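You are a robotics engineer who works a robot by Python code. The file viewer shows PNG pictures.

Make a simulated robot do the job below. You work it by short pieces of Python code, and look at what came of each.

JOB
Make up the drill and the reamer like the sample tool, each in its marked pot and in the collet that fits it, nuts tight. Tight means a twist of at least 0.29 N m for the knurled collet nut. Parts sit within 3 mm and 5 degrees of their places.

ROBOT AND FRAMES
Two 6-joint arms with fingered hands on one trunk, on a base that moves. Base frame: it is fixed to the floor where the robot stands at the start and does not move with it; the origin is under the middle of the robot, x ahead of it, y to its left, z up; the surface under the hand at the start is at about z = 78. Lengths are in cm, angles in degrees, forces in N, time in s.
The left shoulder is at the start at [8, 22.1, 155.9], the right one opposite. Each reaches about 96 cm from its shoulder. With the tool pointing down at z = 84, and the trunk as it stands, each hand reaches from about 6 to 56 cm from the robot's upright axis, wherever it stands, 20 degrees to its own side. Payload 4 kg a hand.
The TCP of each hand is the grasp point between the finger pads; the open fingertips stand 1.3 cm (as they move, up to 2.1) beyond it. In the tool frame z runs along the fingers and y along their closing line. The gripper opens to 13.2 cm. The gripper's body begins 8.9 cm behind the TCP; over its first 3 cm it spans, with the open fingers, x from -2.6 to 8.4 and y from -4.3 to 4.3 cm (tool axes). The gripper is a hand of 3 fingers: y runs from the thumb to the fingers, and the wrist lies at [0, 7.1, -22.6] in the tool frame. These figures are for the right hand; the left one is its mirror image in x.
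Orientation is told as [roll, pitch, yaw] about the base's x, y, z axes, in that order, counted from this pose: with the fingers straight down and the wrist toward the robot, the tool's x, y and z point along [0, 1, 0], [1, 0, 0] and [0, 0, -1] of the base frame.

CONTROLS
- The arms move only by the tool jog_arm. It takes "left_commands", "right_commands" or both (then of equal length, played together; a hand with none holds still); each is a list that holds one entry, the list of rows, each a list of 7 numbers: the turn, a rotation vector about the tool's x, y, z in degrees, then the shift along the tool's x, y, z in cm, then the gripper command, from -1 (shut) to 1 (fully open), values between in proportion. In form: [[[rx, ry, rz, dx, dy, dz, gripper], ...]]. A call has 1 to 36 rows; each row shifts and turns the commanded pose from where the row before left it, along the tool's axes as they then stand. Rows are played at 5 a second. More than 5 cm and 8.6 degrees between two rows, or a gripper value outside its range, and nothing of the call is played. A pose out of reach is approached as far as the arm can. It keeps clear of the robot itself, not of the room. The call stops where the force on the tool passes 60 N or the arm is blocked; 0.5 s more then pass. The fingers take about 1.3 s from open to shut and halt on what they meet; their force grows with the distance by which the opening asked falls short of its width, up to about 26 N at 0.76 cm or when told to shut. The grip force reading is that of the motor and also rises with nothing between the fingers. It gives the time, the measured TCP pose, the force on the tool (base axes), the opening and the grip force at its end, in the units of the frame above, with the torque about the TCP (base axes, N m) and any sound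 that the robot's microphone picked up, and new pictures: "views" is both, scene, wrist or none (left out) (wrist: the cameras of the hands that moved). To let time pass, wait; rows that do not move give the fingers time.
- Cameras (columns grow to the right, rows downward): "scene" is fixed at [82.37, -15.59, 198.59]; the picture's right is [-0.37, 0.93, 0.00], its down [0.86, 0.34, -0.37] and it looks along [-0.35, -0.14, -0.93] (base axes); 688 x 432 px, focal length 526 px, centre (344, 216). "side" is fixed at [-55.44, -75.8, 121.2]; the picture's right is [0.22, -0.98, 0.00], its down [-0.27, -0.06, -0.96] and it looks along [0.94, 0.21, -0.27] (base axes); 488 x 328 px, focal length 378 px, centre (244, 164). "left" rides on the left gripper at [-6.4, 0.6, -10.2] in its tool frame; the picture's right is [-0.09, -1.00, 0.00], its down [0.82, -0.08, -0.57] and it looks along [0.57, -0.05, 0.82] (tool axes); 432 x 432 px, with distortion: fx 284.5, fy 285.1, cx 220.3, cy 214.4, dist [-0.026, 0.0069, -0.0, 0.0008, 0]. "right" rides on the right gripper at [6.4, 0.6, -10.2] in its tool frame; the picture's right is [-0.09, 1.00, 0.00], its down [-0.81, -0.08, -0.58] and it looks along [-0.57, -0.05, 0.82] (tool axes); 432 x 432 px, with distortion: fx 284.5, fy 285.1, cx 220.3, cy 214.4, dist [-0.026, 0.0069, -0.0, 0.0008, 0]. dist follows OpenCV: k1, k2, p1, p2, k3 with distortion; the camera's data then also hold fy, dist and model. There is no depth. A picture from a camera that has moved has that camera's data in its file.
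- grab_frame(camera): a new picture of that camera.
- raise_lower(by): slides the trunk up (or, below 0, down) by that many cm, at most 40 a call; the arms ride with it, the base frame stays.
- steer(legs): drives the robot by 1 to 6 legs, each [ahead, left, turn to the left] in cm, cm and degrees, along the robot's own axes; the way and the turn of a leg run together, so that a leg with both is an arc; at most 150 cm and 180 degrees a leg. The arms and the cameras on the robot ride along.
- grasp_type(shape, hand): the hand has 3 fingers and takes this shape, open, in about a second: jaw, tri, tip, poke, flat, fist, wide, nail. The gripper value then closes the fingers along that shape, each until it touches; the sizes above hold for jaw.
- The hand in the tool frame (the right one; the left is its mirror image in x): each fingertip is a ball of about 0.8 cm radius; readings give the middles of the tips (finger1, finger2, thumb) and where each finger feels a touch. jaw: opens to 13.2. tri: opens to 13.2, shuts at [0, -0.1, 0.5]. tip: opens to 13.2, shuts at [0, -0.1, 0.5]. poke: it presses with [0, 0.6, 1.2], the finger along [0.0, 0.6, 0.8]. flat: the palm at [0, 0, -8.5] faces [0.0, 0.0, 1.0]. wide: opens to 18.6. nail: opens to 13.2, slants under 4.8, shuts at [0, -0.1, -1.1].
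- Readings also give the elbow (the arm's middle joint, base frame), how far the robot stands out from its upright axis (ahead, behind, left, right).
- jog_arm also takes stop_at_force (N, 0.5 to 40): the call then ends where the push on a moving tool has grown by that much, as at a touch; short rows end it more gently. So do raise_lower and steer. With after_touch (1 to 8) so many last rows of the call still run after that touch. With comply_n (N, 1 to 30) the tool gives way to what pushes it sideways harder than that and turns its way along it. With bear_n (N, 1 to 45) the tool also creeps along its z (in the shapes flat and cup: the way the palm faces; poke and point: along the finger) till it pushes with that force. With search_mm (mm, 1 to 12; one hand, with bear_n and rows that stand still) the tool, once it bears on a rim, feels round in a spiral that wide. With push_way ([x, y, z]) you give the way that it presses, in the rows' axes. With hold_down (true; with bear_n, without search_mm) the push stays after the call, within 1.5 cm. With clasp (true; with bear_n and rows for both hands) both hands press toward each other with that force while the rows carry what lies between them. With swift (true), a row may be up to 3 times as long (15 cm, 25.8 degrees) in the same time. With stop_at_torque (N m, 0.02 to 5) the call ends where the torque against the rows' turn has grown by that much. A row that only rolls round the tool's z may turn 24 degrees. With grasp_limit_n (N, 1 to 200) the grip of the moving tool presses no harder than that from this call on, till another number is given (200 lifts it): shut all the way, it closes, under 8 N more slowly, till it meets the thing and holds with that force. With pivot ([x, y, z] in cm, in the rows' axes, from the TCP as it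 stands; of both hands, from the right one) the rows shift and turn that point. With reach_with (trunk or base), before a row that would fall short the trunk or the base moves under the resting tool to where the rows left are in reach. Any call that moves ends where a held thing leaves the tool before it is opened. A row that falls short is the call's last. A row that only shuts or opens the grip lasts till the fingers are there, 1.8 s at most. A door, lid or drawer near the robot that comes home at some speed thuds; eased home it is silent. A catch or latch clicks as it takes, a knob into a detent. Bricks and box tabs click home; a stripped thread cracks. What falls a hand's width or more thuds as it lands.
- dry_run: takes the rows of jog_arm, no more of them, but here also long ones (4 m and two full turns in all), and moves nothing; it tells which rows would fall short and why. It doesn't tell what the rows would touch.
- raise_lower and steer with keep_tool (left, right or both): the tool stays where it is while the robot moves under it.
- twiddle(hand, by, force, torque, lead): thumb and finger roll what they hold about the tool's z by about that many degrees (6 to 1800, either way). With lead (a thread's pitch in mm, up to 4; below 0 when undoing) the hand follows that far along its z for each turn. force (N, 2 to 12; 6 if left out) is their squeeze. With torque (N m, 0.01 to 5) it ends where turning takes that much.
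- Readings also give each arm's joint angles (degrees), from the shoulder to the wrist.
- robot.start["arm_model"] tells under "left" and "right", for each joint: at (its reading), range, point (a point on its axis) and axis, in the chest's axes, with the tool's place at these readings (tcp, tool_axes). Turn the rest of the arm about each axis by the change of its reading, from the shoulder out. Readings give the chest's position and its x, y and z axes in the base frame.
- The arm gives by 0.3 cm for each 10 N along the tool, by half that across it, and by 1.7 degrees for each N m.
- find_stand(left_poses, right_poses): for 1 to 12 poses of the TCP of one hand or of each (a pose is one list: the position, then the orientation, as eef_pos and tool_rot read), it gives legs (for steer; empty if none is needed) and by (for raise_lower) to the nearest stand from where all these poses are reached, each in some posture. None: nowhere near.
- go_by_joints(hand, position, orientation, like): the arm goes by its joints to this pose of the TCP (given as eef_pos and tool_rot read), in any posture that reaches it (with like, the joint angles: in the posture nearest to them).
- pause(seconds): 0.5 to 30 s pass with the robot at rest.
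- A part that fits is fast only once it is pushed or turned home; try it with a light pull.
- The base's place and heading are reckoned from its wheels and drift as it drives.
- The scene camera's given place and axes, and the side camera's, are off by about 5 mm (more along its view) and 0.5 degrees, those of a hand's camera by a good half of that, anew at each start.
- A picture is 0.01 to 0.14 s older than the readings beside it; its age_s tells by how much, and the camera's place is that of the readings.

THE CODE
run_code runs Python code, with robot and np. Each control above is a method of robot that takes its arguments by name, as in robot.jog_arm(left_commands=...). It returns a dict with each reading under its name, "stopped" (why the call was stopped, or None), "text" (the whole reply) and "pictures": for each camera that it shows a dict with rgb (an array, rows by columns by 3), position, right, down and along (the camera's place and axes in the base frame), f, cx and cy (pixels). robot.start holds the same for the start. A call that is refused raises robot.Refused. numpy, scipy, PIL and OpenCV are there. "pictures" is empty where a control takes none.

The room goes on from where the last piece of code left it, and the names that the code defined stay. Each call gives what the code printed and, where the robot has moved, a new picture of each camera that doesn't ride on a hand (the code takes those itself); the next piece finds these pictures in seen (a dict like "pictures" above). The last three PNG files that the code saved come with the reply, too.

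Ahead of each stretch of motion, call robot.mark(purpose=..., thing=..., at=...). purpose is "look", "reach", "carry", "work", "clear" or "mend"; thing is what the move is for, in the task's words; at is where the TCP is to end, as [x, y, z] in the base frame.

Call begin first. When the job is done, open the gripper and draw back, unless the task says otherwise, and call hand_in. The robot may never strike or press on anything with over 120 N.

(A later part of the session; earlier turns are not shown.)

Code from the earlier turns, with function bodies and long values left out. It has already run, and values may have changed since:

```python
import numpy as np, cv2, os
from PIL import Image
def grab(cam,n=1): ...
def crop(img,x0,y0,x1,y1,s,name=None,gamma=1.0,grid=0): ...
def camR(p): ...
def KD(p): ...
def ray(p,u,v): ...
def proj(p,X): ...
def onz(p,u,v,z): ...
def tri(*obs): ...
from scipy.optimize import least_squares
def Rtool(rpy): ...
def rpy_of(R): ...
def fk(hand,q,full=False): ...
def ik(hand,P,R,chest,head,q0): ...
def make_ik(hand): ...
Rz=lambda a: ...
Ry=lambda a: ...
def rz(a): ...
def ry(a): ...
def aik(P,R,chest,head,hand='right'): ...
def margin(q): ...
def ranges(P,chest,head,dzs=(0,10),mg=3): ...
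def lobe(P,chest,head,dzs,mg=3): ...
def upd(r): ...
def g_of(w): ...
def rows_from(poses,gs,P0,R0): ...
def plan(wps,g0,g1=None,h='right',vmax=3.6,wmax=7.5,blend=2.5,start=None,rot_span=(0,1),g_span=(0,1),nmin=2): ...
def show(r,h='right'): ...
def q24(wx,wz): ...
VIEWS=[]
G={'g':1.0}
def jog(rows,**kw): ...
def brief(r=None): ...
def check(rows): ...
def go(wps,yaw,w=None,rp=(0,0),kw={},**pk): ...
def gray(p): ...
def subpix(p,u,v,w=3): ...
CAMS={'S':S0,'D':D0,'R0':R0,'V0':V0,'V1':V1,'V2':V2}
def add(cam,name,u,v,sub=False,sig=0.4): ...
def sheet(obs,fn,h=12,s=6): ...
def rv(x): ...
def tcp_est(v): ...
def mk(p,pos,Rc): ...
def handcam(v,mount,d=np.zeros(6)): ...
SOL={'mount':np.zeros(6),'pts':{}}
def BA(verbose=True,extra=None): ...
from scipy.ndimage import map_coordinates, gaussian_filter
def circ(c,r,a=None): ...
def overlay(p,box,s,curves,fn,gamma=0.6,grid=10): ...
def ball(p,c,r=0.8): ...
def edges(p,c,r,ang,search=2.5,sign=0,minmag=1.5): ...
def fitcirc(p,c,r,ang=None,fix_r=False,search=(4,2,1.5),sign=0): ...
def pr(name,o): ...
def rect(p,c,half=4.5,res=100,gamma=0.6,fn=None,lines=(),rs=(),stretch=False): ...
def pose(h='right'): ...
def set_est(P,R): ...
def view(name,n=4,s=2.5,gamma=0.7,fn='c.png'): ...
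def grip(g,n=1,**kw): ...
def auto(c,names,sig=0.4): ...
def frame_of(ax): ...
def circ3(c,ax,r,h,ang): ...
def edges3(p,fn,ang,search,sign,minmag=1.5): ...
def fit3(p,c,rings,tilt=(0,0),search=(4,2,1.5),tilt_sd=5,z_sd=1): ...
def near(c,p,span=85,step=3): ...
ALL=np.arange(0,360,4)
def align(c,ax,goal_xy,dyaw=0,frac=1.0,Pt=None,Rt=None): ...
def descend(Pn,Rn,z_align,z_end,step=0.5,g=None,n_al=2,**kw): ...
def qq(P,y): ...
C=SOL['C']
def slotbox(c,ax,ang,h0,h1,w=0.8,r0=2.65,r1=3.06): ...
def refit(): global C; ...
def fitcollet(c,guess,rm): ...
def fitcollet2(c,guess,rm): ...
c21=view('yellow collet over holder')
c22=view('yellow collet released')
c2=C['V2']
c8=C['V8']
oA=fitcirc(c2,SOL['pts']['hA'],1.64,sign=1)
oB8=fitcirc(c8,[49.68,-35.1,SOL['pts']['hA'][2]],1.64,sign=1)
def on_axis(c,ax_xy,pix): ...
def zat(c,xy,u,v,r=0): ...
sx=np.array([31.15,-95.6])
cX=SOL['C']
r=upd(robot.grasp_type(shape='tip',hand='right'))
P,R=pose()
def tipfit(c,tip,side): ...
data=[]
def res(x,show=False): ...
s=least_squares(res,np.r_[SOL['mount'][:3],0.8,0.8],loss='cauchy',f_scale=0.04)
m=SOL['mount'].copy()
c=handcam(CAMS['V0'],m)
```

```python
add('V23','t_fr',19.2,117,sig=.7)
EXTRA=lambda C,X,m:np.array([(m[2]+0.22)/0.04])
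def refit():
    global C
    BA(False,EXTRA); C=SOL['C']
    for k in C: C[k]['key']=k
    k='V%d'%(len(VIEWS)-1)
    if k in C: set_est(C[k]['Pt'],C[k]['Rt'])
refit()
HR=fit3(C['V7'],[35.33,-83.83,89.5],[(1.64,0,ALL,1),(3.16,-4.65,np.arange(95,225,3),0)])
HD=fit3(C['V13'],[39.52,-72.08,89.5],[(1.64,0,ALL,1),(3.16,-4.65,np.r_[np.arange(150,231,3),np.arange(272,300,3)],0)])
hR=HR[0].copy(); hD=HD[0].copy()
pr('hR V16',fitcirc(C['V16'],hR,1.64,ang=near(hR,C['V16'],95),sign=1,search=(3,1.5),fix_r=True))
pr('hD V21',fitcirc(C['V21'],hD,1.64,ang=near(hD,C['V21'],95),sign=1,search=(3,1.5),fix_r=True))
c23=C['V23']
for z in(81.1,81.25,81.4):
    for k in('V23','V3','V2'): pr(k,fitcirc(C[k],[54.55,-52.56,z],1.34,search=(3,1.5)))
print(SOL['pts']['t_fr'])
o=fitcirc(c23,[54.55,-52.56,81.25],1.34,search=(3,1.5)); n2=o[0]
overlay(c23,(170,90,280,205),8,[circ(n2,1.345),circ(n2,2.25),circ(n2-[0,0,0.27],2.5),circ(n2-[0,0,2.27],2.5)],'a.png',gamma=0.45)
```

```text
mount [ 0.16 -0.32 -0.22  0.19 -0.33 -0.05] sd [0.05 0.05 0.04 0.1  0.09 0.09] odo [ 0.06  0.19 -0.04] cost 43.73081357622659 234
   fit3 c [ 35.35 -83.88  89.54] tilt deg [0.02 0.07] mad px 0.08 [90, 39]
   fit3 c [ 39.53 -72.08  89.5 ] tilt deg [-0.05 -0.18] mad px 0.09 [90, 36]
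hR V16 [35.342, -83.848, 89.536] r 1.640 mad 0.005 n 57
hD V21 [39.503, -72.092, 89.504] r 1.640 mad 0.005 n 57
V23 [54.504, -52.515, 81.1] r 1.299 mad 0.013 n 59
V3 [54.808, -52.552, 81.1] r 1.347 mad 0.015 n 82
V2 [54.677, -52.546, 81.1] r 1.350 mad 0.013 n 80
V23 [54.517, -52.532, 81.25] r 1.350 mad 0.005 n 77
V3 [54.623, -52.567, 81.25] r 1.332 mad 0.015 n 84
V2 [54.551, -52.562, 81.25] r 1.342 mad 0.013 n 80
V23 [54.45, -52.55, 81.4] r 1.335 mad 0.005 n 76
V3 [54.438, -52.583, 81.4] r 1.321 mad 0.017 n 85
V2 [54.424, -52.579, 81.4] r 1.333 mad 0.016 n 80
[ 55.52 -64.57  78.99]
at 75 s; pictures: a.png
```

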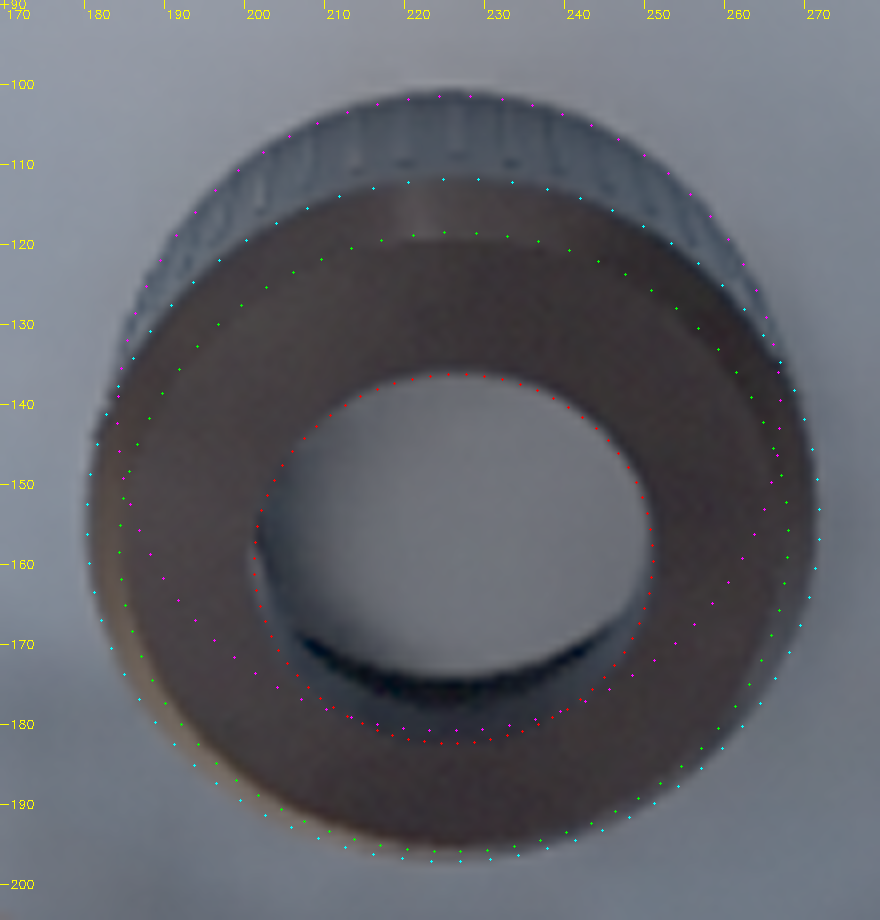

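```python
n2=np.array([54.49,-52.54,81.3])
t=n2-Rtool([0,0,108])@[-0.08,0.1,0]
go([[t[0],t[1],83],[t[0],t[1],80.6]],108,w=6.6,vmax=1.5,blend=0.8)
grip(-1,2,grasp_limit_n=16)
c24=view('nut 2 gripped')
def fitnut(c,guess,**k):
    return fit3(c,guess,[(1.345,0,ALL,0),(2.5,-0.28,near(guess,c,60,4),0),(2.5,-2.3,near(guess,c,45,4),0),(2.22,0,near(guess,c,50,4)+180,0)],search=(3,2,1.5),**k)
N=fitnut(c24,n2); print('in tool',c24['Rt'].T@(N[0]-c24['Pt']))
overlay(c24,(155,110,310,270),6,N[2],'a.png',gamma=0.45)
```

```text
t 76.7 stop None P [54.43, -52.73, 80.6] rot [-0.1, -0.1, 108.1] F [-1.1, 0.2, 0.3] T [0.0, -0.02, -0.01] open 6.57 grip 0.0
   tips [[1.22, 4.08, 0.55], [-1.21, 4.09, 0.52], [0.11, -4.21, 0.44]] q [3.6, 15.6, 0.0, 50.2, -44.7, -57.8, -89.6] chest [1.04, -21.29, 155.93]
    right joints allow a turn about the tool's z of : [50.0, -50.0]
t 78.5 stop None P [54.42, -52.76, 80.57] rot [-0.1, -0.1, 108.1] F [0.5, 0.0, -0.7] T [0.05, 0.03, 0.02] open 4.2 grip 15.9
   tips [[1.22, 2.94, 0.46], [-1.21, 2.9, 0.5], [0.0, -2.97, 0.4]] q [3.6, 15.6, 0.0, 50.1, -44.7, -57.7, -89.6] chest [1.04, -21.3, 155.93]
    right_mean force : [0.01, 0.12, 0.19]
    right_touch : [[0.92, 2.55, 0.46], [-0.97, 2.48, 0.55], [0.13, -2.33, 0.4]]
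    right joints allow a turn about the tool's z of : [50.0, -50.0]
V24 nut 2 gripped TCP [ 54.44 -52.71  80.56] [ -0.12  -0.17 108.06]
   fit3 c [ 54.43 -52.54  81.45] tilt deg [0.6  0.73] mad px 0.10 [83, 30, 23, 25]
in tool [-0.04  0.17 -0.89]
at 79 s; pictures: scene, side, c.png, a.png
```

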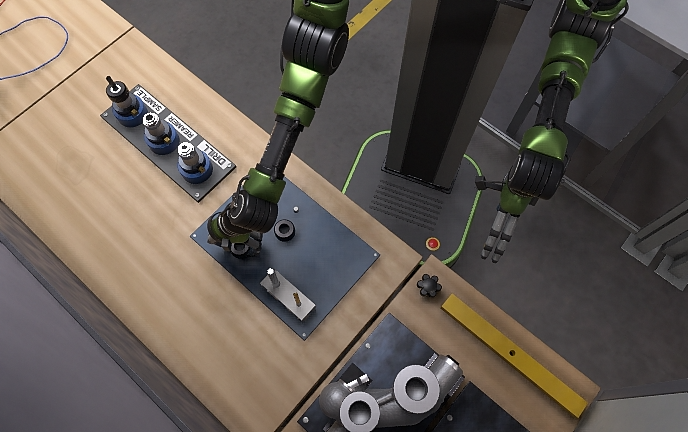

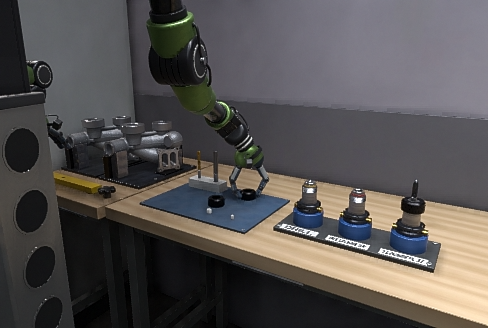

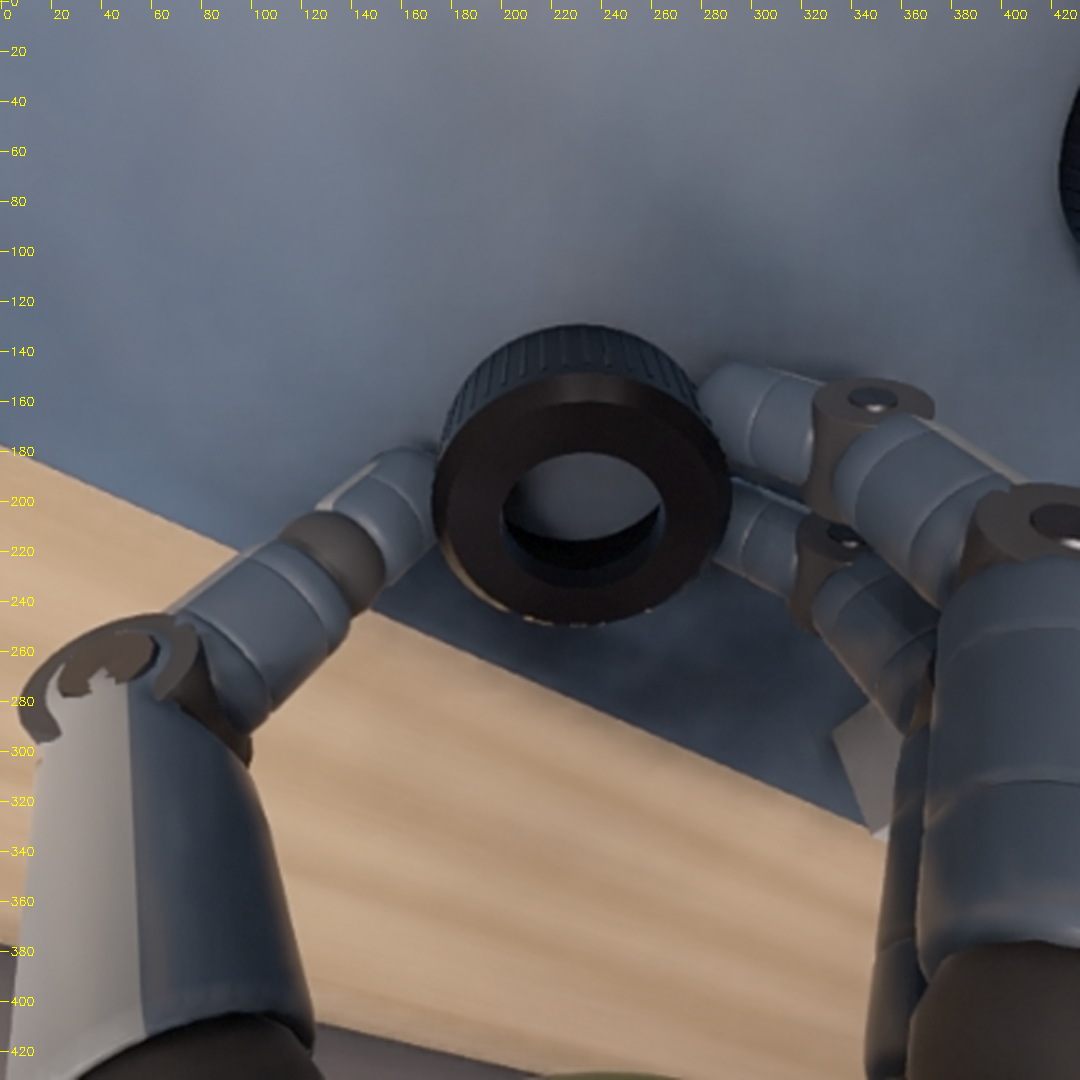

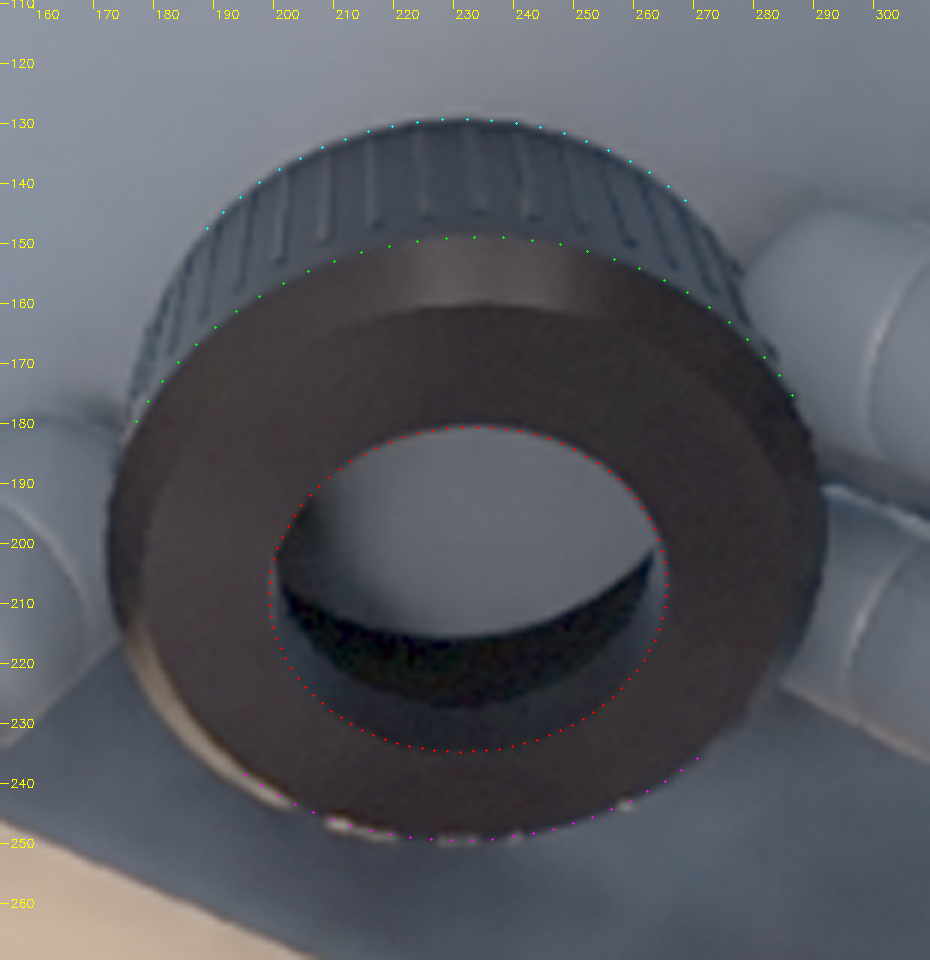

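```python
robot.mark(purpose='carry',thing='collet nut onto the holder in the REAMER pot',at=[35.4,-84.0,90.5])
P,R=pose(); t=hR-Rtool([0,0,108])@[-0.05,0.16,0]
go([[P[0],P[1],85],[47,-63.5,94.0],[37,-80.5,94.0],[t[0],t[1],93.0]],108,vmax=3.0,blend=2.5)
c25=view('nut 2 over holder')
N=fitnut(c25,c25['Pt']+c25['Rt']@[-0.05,0.17,-0.88]); print('in tool',c25['Rt'].T@(N[0]-c25['Pt']),'bottom',N[0]-2.3*N[1])
o=fitcirc(c25,hR-[0,0,4.65],3.16,ang=near(hR,c25,40),search=(3,1.5),fix_r=True); pr('flange',o)
overlay(c25,(140,50,320,270),5,N[2]+[circ(hR-[0,0,4.65],3.16),circ(hR-[0,0,6.85],3.945)],'a.png',gamma=0.45)
```

```text
t 82.4 stop None P [35.43, -84.08, 93.2] rot [0.2, 0.0, 108.1] F [0.0, 0.5, -1.5] T [-0.04, 0.0, -0.01] open 4.19 grip 16.9
   tips [[1.22, 2.94, 0.46], [-1.11, 2.97, 0.58], [0.0, -2.97, 0.4]] q [54.4, 5.6, 0.0, 85.5, -14.1, -53.3, -158.0] chest [0.89, -21.36, 155.9]
    right_touch : [[0.98, 2.4, 0.47], [-1.04, 2.48, 0.49], [0.12, -2.34, 0.42]]
    right joints allow a turn about the tool's z of : [120.0, -10.0]
V25 nut 2 over holder TCP [ 35.43 -84.08  93.18] [  0.2   -0.05 108.09]
   fit3 c [ 35.45 -83.92  94.08] tilt deg [2.   1.37] mad px 0.19 [89, 29, 17, 25]
in tool [-0.06  0.15 -0.9 ] bottom [ 35.36 -83.97  91.78]
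flange [35.367, -83.971, 84.886] r 3.160 mad 0.022 n 17
at 82 s; pictures: scene, side, c.png, a.png
```

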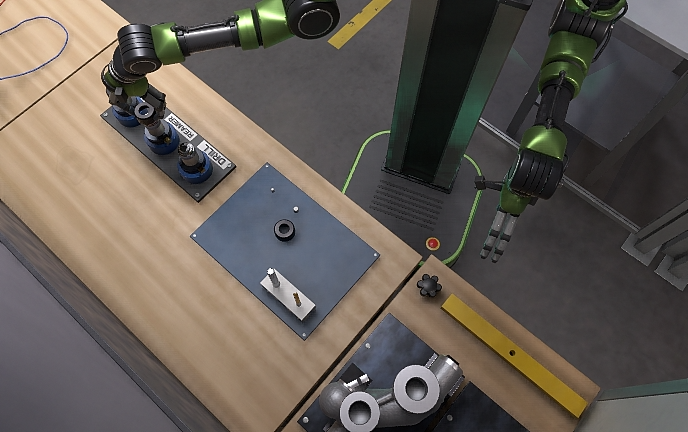

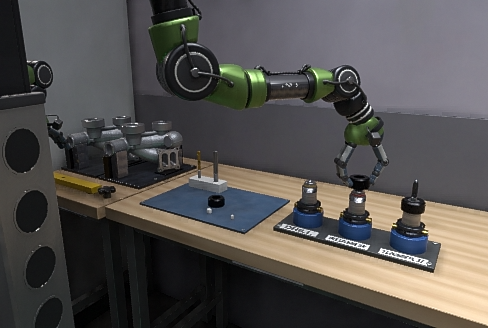

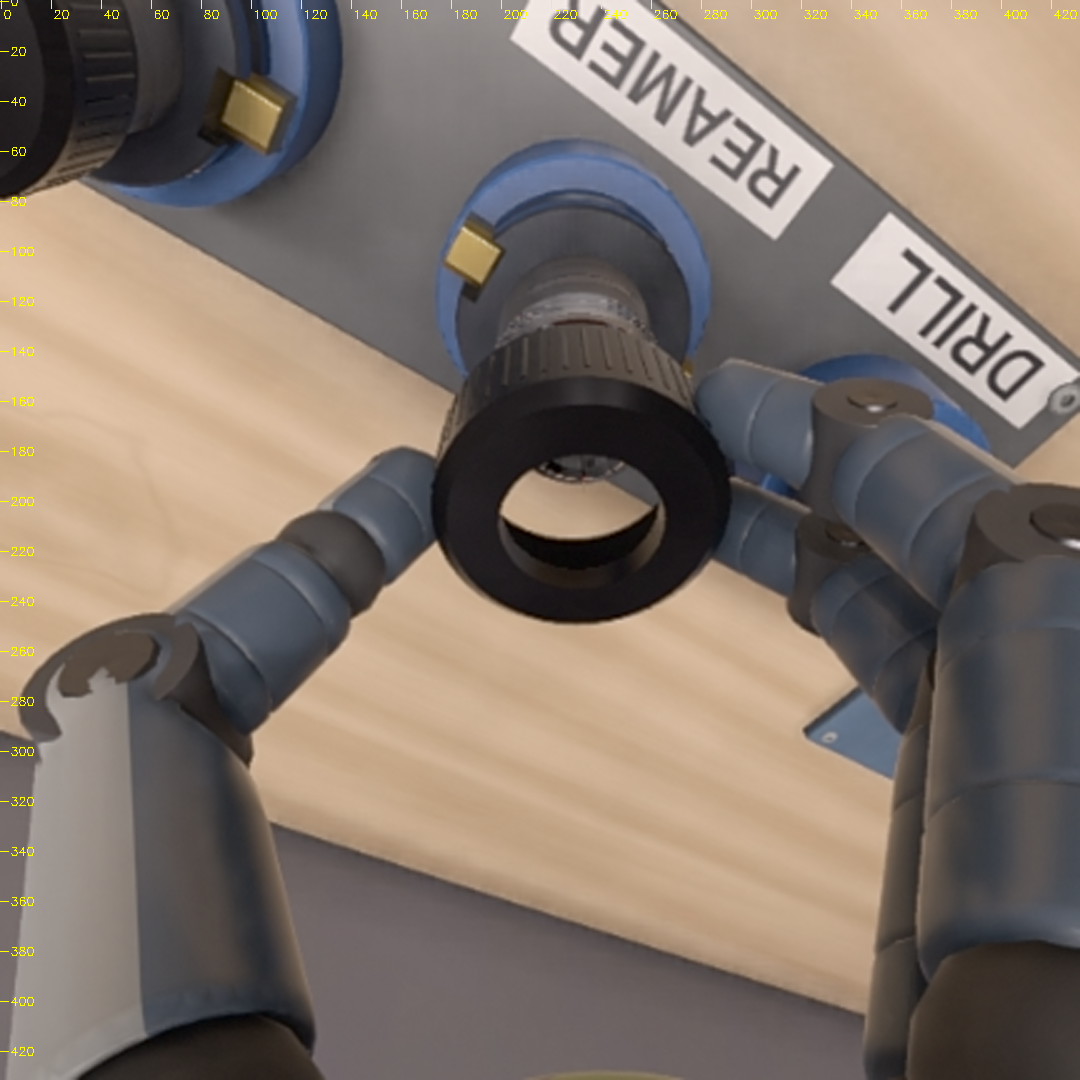

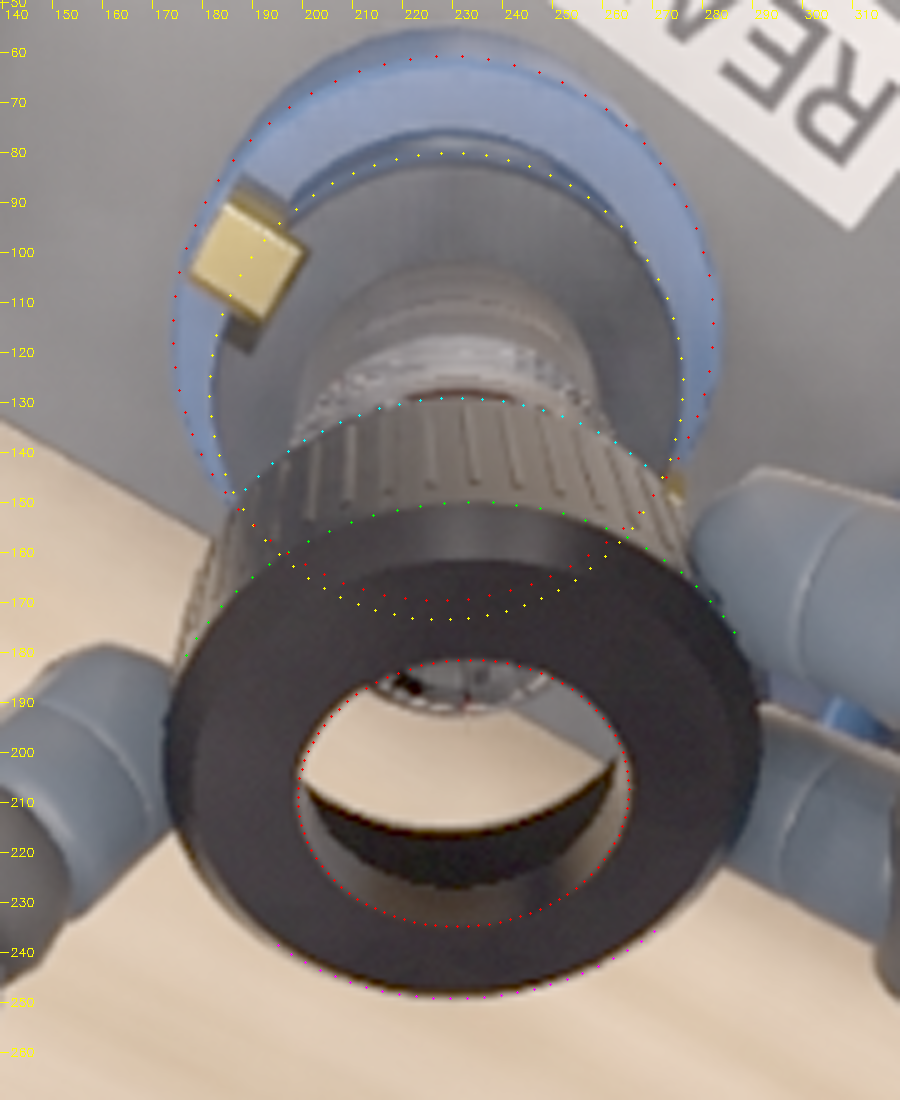

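```python
auto(c25,['Re_a','Re_b','Re_d','Dr_a','Dr_b','Dr_d']); refit(); c25=C['V25']
N=fitnut(c25,N[0]); print(c25['Pt'])
pr('pot',fitcirc(c25,hR-[0,0,6.85],3.945,ang=np.r_[np.arange(110,235,3),np.arange(268,300,3)],search=(2,1.5),fix_r=True))
pr('pot V16',fitcirc(C['V16'],hR-[0,0,6.85],3.945,ang=np.r_[np.arange(90,235,3)],search=(2,1.5),fix_r=True))
ax=np.array([np.tan(np.radians(1.2)),np.tan(np.radians(0.6)),1]); ax/=np.linalg.norm(ax)
Pn,Rn=align(N[0]-1.5*ax,ax,[35.345,-83.86]); print(Pn,rpy_of(Rn))
descend(Pn,Rn,92.6,89.9,step=0.25,stop_at_force=3.5)
c26=view('nut 2 on thread')
N=fitnut(c26,c26['Pt']+c26['Rt']@[-0.05,0.17,-0.88]); print('in tool',c26['Rt'].T@(N[0]-c26['Pt']),'bottom',N[0]-2.3*N[1])
```

```text
mount [ 0.15 -0.31 -0.22  0.2  -0.33 -0.07] sd [0.05 0.05 0.04 0.1  0.09 0.08] odo [ 0.06  0.19 -0.05] cost 44.39233534387327 246
   fit3 c [ 35.41 -83.9   94.06] tilt deg [2.05 1.34] mad px 0.15 [89, 29, 16, 25]
[ 35.4  -84.07  93.16]
pot [35.346, -83.877, 82.686] r 3.945 mad 0.020 n 44
pot V16 [35.416, -83.824, 82.686] r 3.945 mad 0.011 n 41
[ 35.35 -84.03  93.16] [ -1.12  -0.25 108.11]
t 85.5 stop stopped in row 13 (right hand): the force on the tool changed by as much as was asked; the commanded pose now lies on the row's line, as far along as the tool got P [35.25, -84.1, 90.39] rot [-1.2, -0.2, 108.3] F [0.3, 0.7, 0.6] T [0.0, 0.01, 0.02] open 4.14 grip 15.7
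   tips [[1.22, 2.94, 0.46], [-1.12, 2.92, 0.46], [0.0, -2.97, 0.4]] q [55.1, 5.9, 0.0, 80.7, -13.0, -48.6, -157.6] chest [0.9, -21.31, 155.9]
    right_touch : [[0.93, 2.38, 0.5], [-0.99, 2.34, 0.49], [0.07, -2.31, 0.36]]
    right joints allow a turn about the tool's z of : [340.0, -10.0]
    stopped in row 13 (right hand) : the force on the tool changed by as much as was asked; the commanded pose now lies on the row's line, as far along as the tool got
V26 nut 2 on thread TCP [ 35.25 -84.02  90.37] [ -1.1   -0.23 108.22]
   fit3 c [ 35.26 -83.89  91.26] tilt deg [0.7  0.12] mad px 0.15 [67, 29, 20, 25]
in tool [-0.07  0.13 -0.88] bottom [ 35.23 -83.89  88.96]
at 85 s; pictures: scene, side, c.png
```

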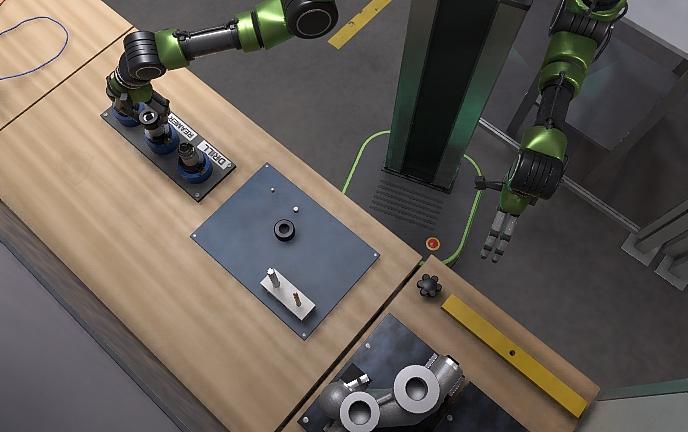

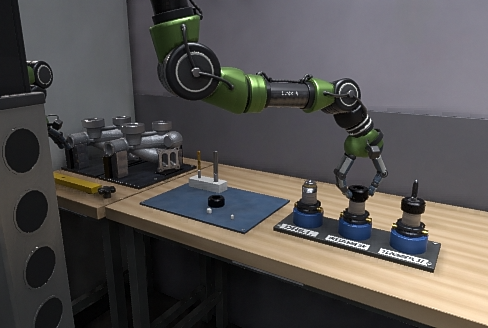

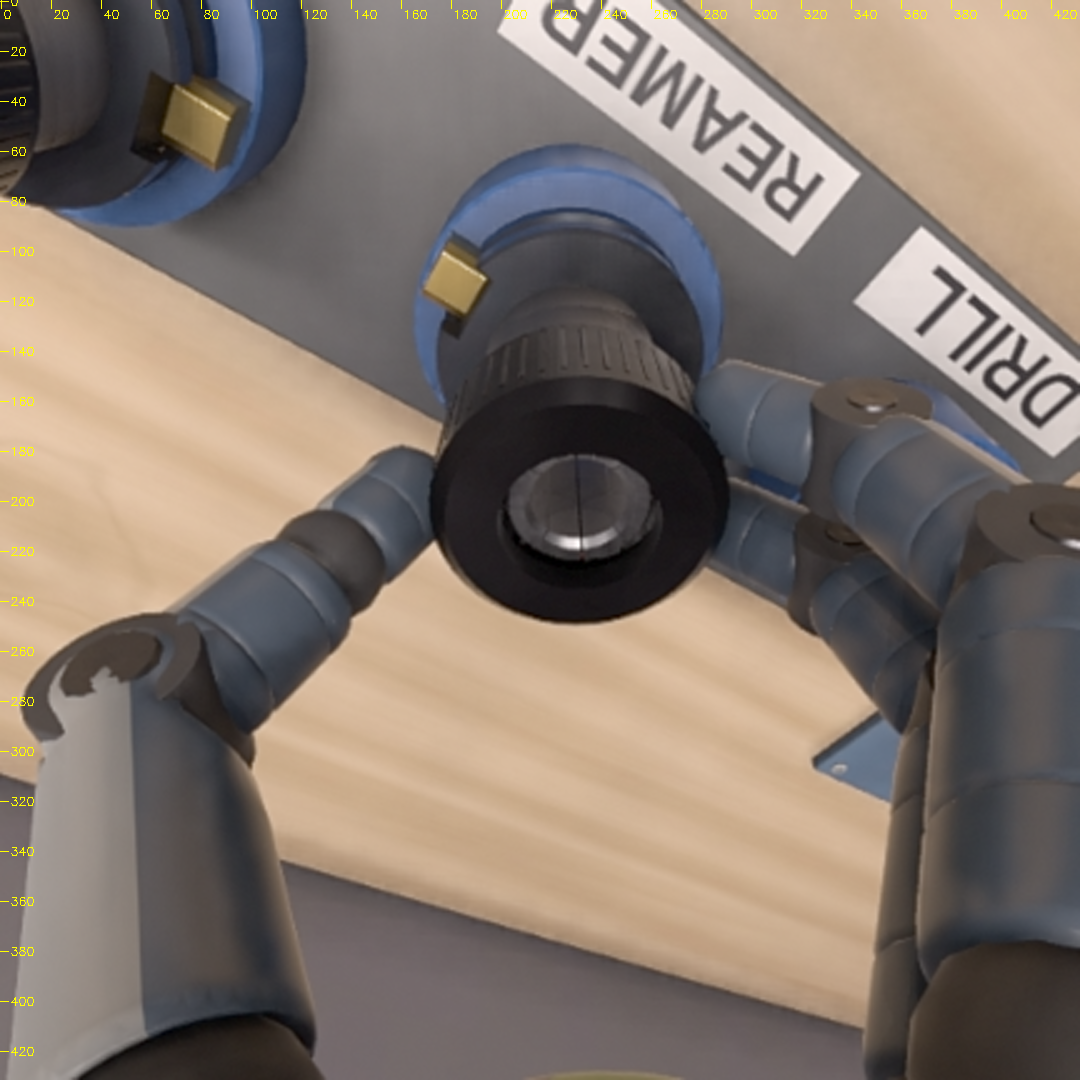

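```python
Ns=fitnut(C['V0'],[31.15,-95.6,90.65],tilt_sd=0.5)
def turn_rows(total,axis_xy,step=8.0,lead=0.0,g=None,P0=None,R0=None):
    if P0 is None: P0,R0=pose()
    n=int(np.ceil(abs(total)/step)); g=G['g'] if g is None else g; poses=[]; c=np.array([axis_xy[0],axis_xy[1],0.])
    for k in range(1,n+1):
        a=total*k/n; Q=rz(-a); poses.append((c+Q@(P0-c)-[0,0,lead*a/360],Q@R0))
    return rows_from(poses,[g]*n,P0,R0)
robot.mark(purpose='work',thing='run the reamer\'s collet nut onto its thread',at=[35.25,-84.0,90.0])
rows=turn_rows(100,N[0][:2]); 
if check(rows):
    r=jog(rows,bear_n=4,stop_at_torque=0.15); brief()
c27=view('nut 2 started')
N=fitnut(c27,c27['Pt']+c27['Rt']@[-0.07,0.13,-0.88]); print('in tool',c27['Rt'].T@(N[0]-c27['Pt']))
```

```text
fit3 c [ 31.03 -95.43  90.87] tilt deg [ 0.   -1.01] mad px 0.20 [47, 30, 23, 20]
t 88.7 stop None P [35.14, -83.77, 90.32] rot [-1.4, 0.0, 8.1] F [-1.2, 0.2, 2.7] T [0.02, 0.0, 0.03] open 4.18 grip 15.9
   tips [[1.22, 2.94, 0.46], [-1.12, 2.92, 0.46], [0.0, -2.97, 0.4]] q [49.5, 23.0, 0.0, 56.8, -34.3, -100.8, -57.2] chest [0.96, -21.27, 155.87]
    right_touch : [[0.91, 2.42, 0.47], [-0.94, 2.41, 0.45], [0.12, -2.32, 0.4]]
    right joints allow a turn about the tool's z of : [240.0, -110.0]
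V27 nut 2 started TCP [ 35.17 -83.77  90.33] [-1.37  0.02  8.07]
   fit3 c [ 35.28 -83.8   91.25] tilt deg [ 0.16 -0.73] mad px 0.17 [79, 29, 17, 24]
in tool [-0.07  0.1  -0.91]
at 89 s; pictures: scene, side, c.png
```

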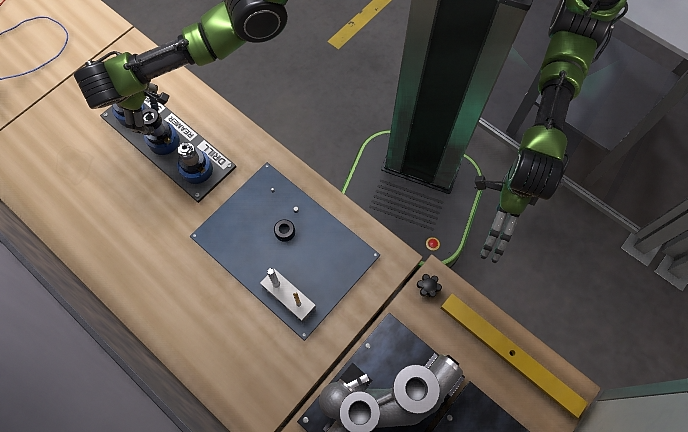

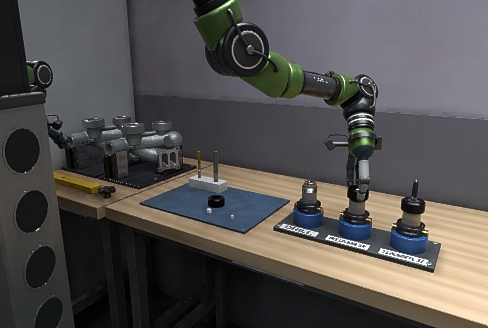

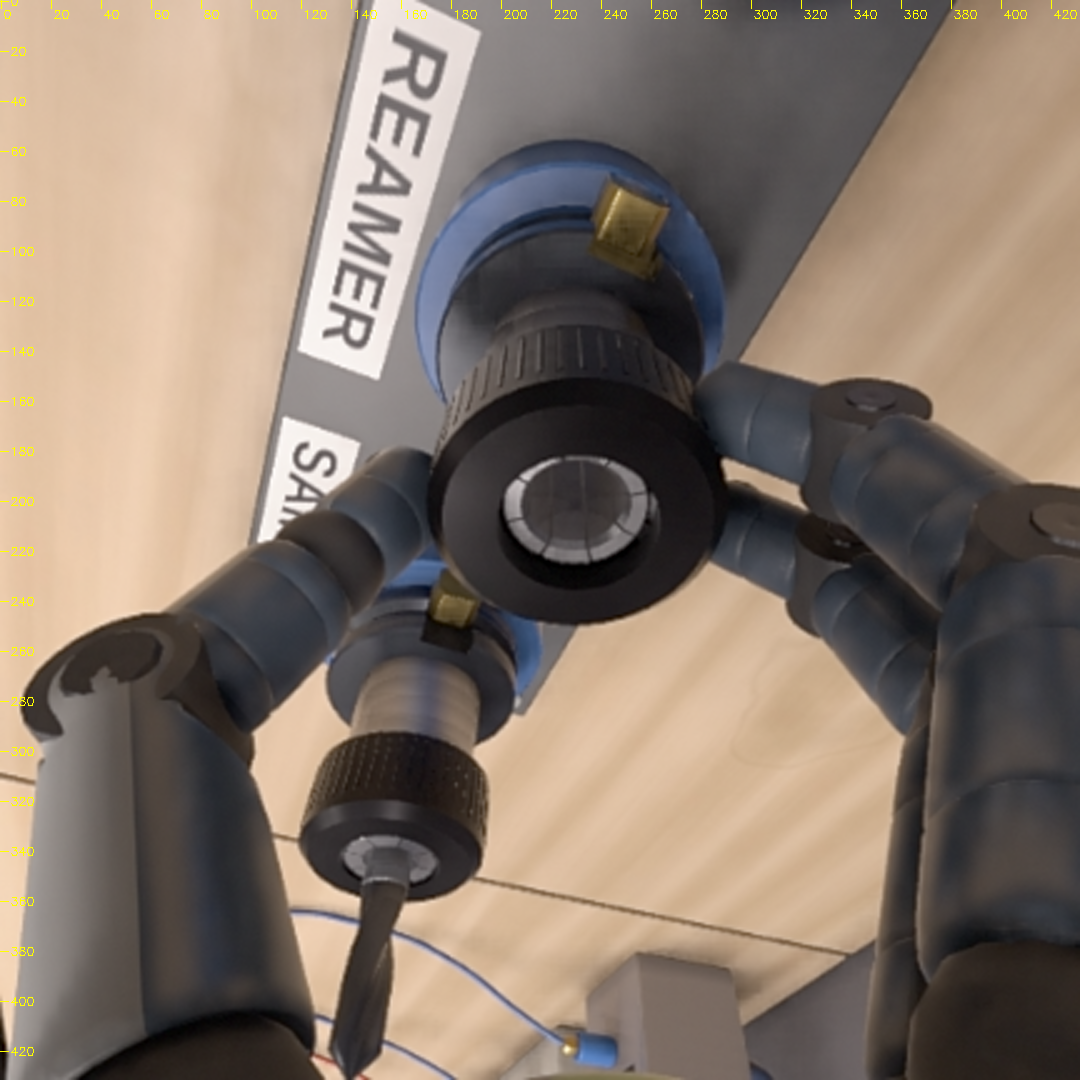

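```python
r=upd(robot.twiddle(hand='right',by=540,force=6,torque=0.1,lead=1.5)); print(r['text'])
G['g']=g_of(r['right_opening'])
c28=view('nut 2 run 1')
N=fitnut(c28,c28['Pt']+c28['Rt']@[-0.07,0.13,-0.88]); print('in tool',c28['Rt'].T@(N[0]-c28['Pt']))
Image.fromarray(np.hstack([crop(c['rgbf'],165,115,295,260,5,None,0.5,10) for c in(c27,c28)])).save('a.png')
```

```text
clock: 118.6
left_eef_pos: [33.91, 0.86, 93.4]
left_tool_rot: [0.1, -21.5, -0.1]
left_force: [-0.8, -1.2, -0.1]
left_mean force: [0.08, 0.07, 0.23]
left_ft_torque: [0.01, -0.03, 0.0]
left_opening: 13.21
left_grip_force: 0.1
left_shape: jaw
left_fingertips: [[-1.17, 7.4, 0.52], [1.18, 7.37, 0.52], [0.01, -7.57, 0.47]]
left_joint angles: [0.4, -22.7, 0.0, 114.4, -0.1, -110.1, -0.4]
left_elbow: [-2.1, 0.98, 119.97]
right_eef_pos: [35.24, -83.79, 90.08]
right_tool_rot: [0.5, 0.3, -171.9]
right_force: [-0.2, 0.0, -0.4]
right_mean force: [-0.03, 0.15, 0.07]
right_ft_torque: [0.02, -0.03, 0.01]
right_opening: 5.55
right_grip_force: 0.0
right_shape: tip
right_fingertips: [[1.25, 3.64, 0.52], [-1.24, 3.66, 0.56], [0.01, -3.72, 0.38]]
right_joint angles: [64.9, 12.5, 0.0, 71.5, 39.9, -74.0, 98.8]
right_elbow: [13.77, -53.92, 119.91]
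trunk travel left (down, up): [-81.1, 2.9]
robot x, y, heading: [0.71, -20.85, -0.1]
stands out: [41.8, 29.0, 29.1, 71.5]
chest position: [0.97, -21.31, 155.87]
chest axes: [[1.0, -0.0001, -0.001], [0.0001, 1.0, 0.001], [0.001, -0.001, 1.0]]
fingers rolled: 540.0
strokes: 4
V28 nut 2 run 1 TCP [ 35.27 -83.8   90.07] [   0.57    0.28 -171.91]
   fit3 c [ 35.28 -83.8   90.99] tilt deg [-0.24  0.57] mad px 0.20 [74, 29, 20, 24]
in tool [ 0.   -0.01 -0.93]
at 119 s; pictures: scene, side, c.png, a.png
```

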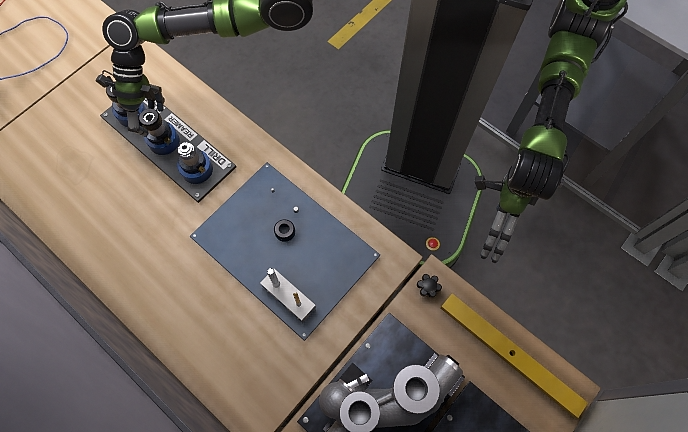

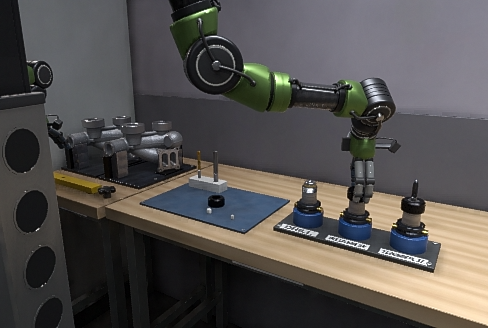

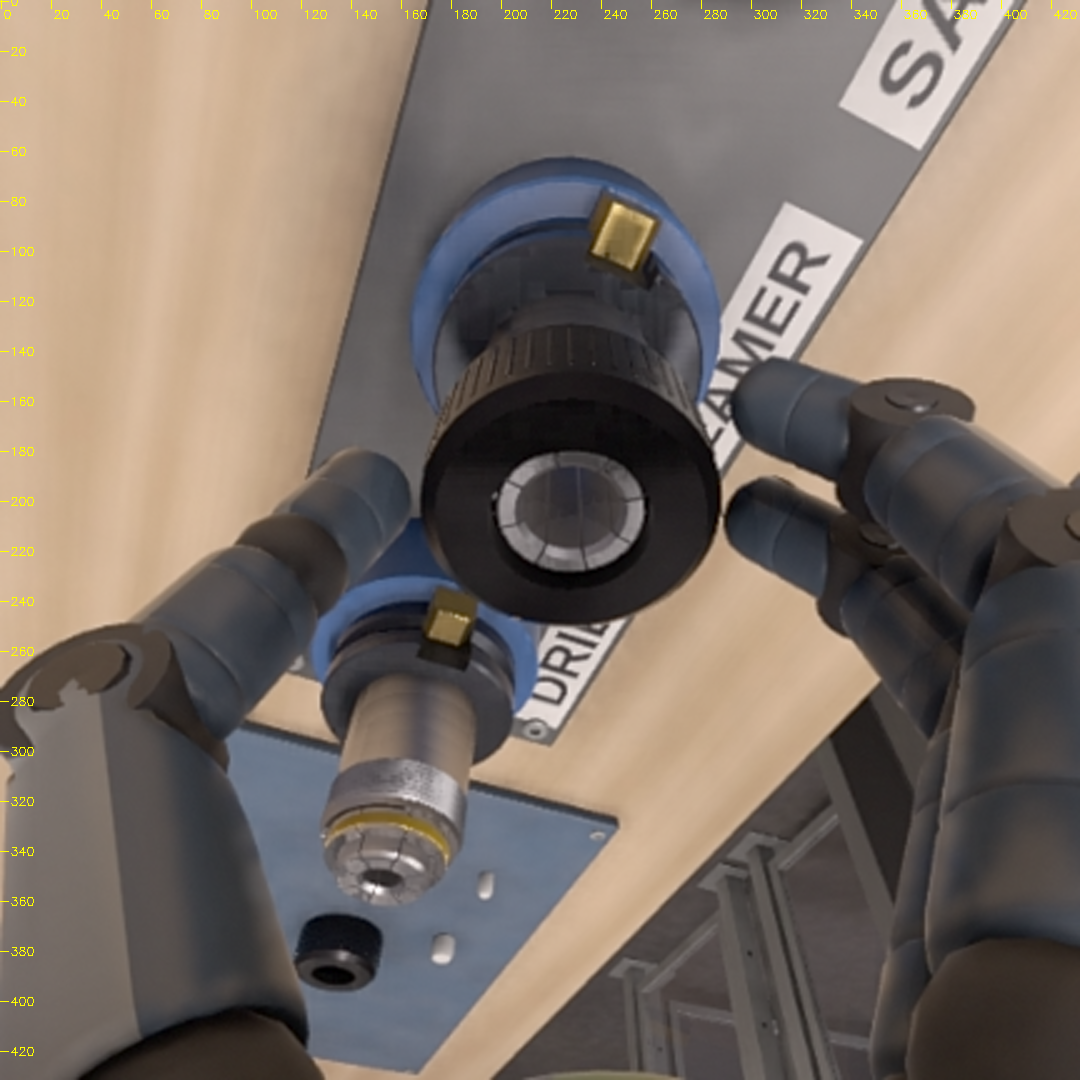

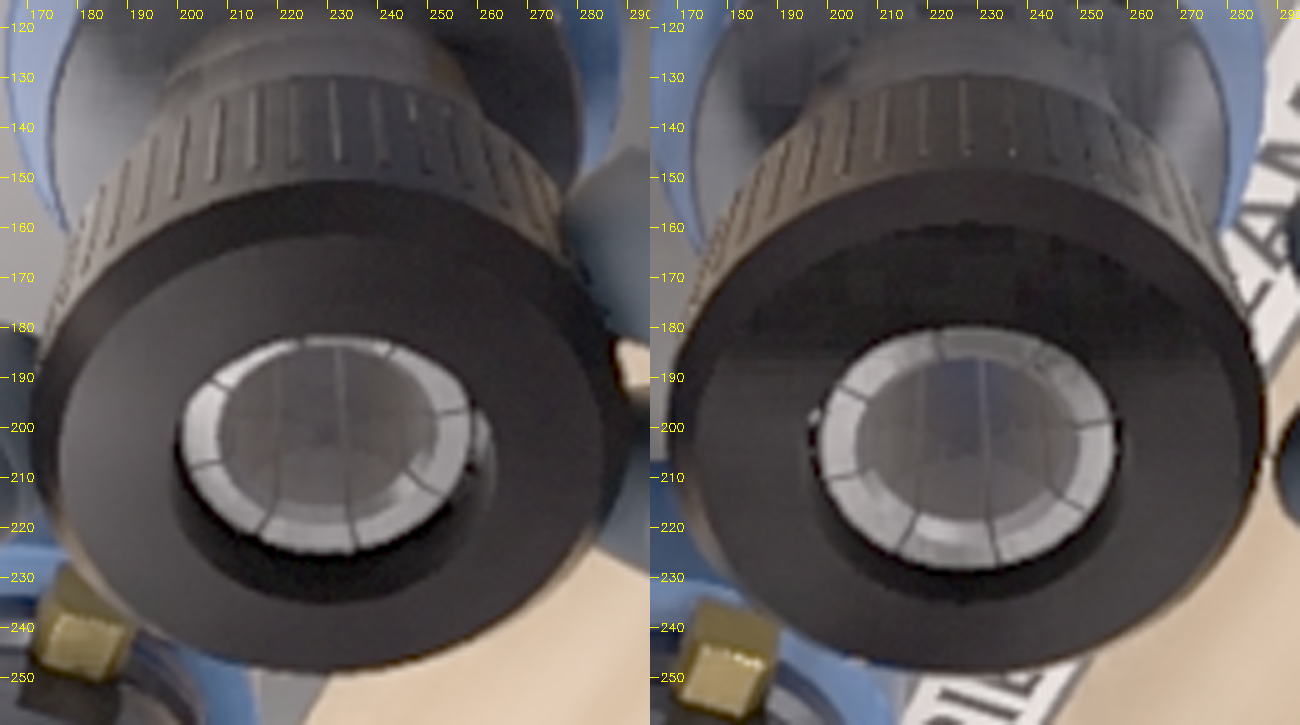

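```python
auto(c28,['Re_c','Re_d','Sa_b']); add('V28','s_nd',213.6,291.3,sig=.6)
auto(c27,['Re_b','Re_c','Re_d','Sa_a','Sa_b']); auto(c26,['Re_a','Re_b','Re_d','Dr_a','Dr_b','Dr_d'])
refit()
def collet_depth(c,guess,name=None):
    N=fit3(c,guess,[(2.5,-0.28,near(guess,c,60,3),0),(2.5,-2.3,near(guess,c,45,3),0),(2.22,0,near(guess,c,40,3)+180,1),(1.345,0,near(guess,c,55,3),-1)],search=(3,2,1.5),tilt_sd=0.02,z_sd=0.3)
    ang=near(guess,c,40,4)+180; best=None
    for d0 in(0.1,0.25,0.4,0.55):
        E=edges(c,N[0]-[0,0,d0],1.24,ang,2.0,-1,minmag=8)
        if len(E)<len(ang)*0.7: continue
        s=least_squares(lambda x:[np.hypot(*(onz(c,u,v,N[0][2]-x[0])[:2]-N[0][:2]))-1.24 for u,v in E],[d0],loss='cauchy',f_scale=0.02)
        sc=np.median(abs(s.fun))
        if best is None or sc<best[1]: best=(s.x[0],sc,len(E))
    print(name,'nut top',N[0],'collet below nut top',best)
    return N,best
for k,g in(('V26',[35.3,-83.85,91.26]),('V27',[35.3,-83.85,91.22]),('V28',[35.3,-83.85,91.0])): collet_depth(C[k],np.array(g),k)
for k in('V27','V0'):
    N_,b=collet_depth(C[k],np.array([31.13,-95.6,90.75]),'sample '+k)
    uv=proj(C[k],N_[0])[0].astype(int)
    overlay(C[k],(uv[0]-45,uv[1]-58,uv[0]+45,uv[1]+25),9,N_[2]+[circ(N_[0]-[0,0,b[0] if b else 0.1],1.24),circ(N_[0],1.345)],'a.png' if k=='V27' else 'b.png',gamma=0.5)
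```

```text
mount [ 0.17 -0.29 -0.21  0.2  -0.34 -0.07] sd [0.04 0.04 0.04 0.09 0.09 0.08] odo [ 0.04  0.19 -0.05] cost 49.472709234491276 276
   fit3 c [ 35.28 -83.82  91.29] tilt deg [0.74 0.  ] mad px 0.10 [38, 26, 27, 37]
V26 nut top [ 35.28 -83.82  91.29] collet below nut top (np.float64(0.6623707874127991), np.float64(0.015252769434085378), 19)
   fit3 c [ 35.3  -83.85  91.2 ] tilt deg [ 0. -0.] mad px 0.10 [38, 23, 27, 37]
V27 nut top [ 35.3  -83.85  91.2 ] collet below nut top (np.float64(0.5953310355848034), np.float64(0.006441564243604092), 20)
   fit3 c [ 35.28 -83.83  90.93] tilt deg [-0.    0.01] mad px 0.20 [39, 26, 26, 37]
V28 nut top [ 35.28 -83.83  90.93] collet below nut top (np.float64(0.3582694832791635), np.float64(0.002474819242171966), 20)
   fit3 c [ 31.15 -95.25  90.89] tilt deg [-0.  -0.9] mad px 0.19 [40, 30, 18, 37]
sample V27 nut top [ 31.15 -95.25  90.89] collet below nut top (np.float64(0.08330815604121615), np.float64(0.047042380499761505), 19)
   fit3 c [ 31.09 -95.57  90.75] tilt deg [ 0.   -0.01] mad px 0.19 [40, 30, 19, 37]
sample V0 nut top [ 31.09 -95.57  90.75] collet below nut top None
at 119 s; pictures: a.png, b.png
```

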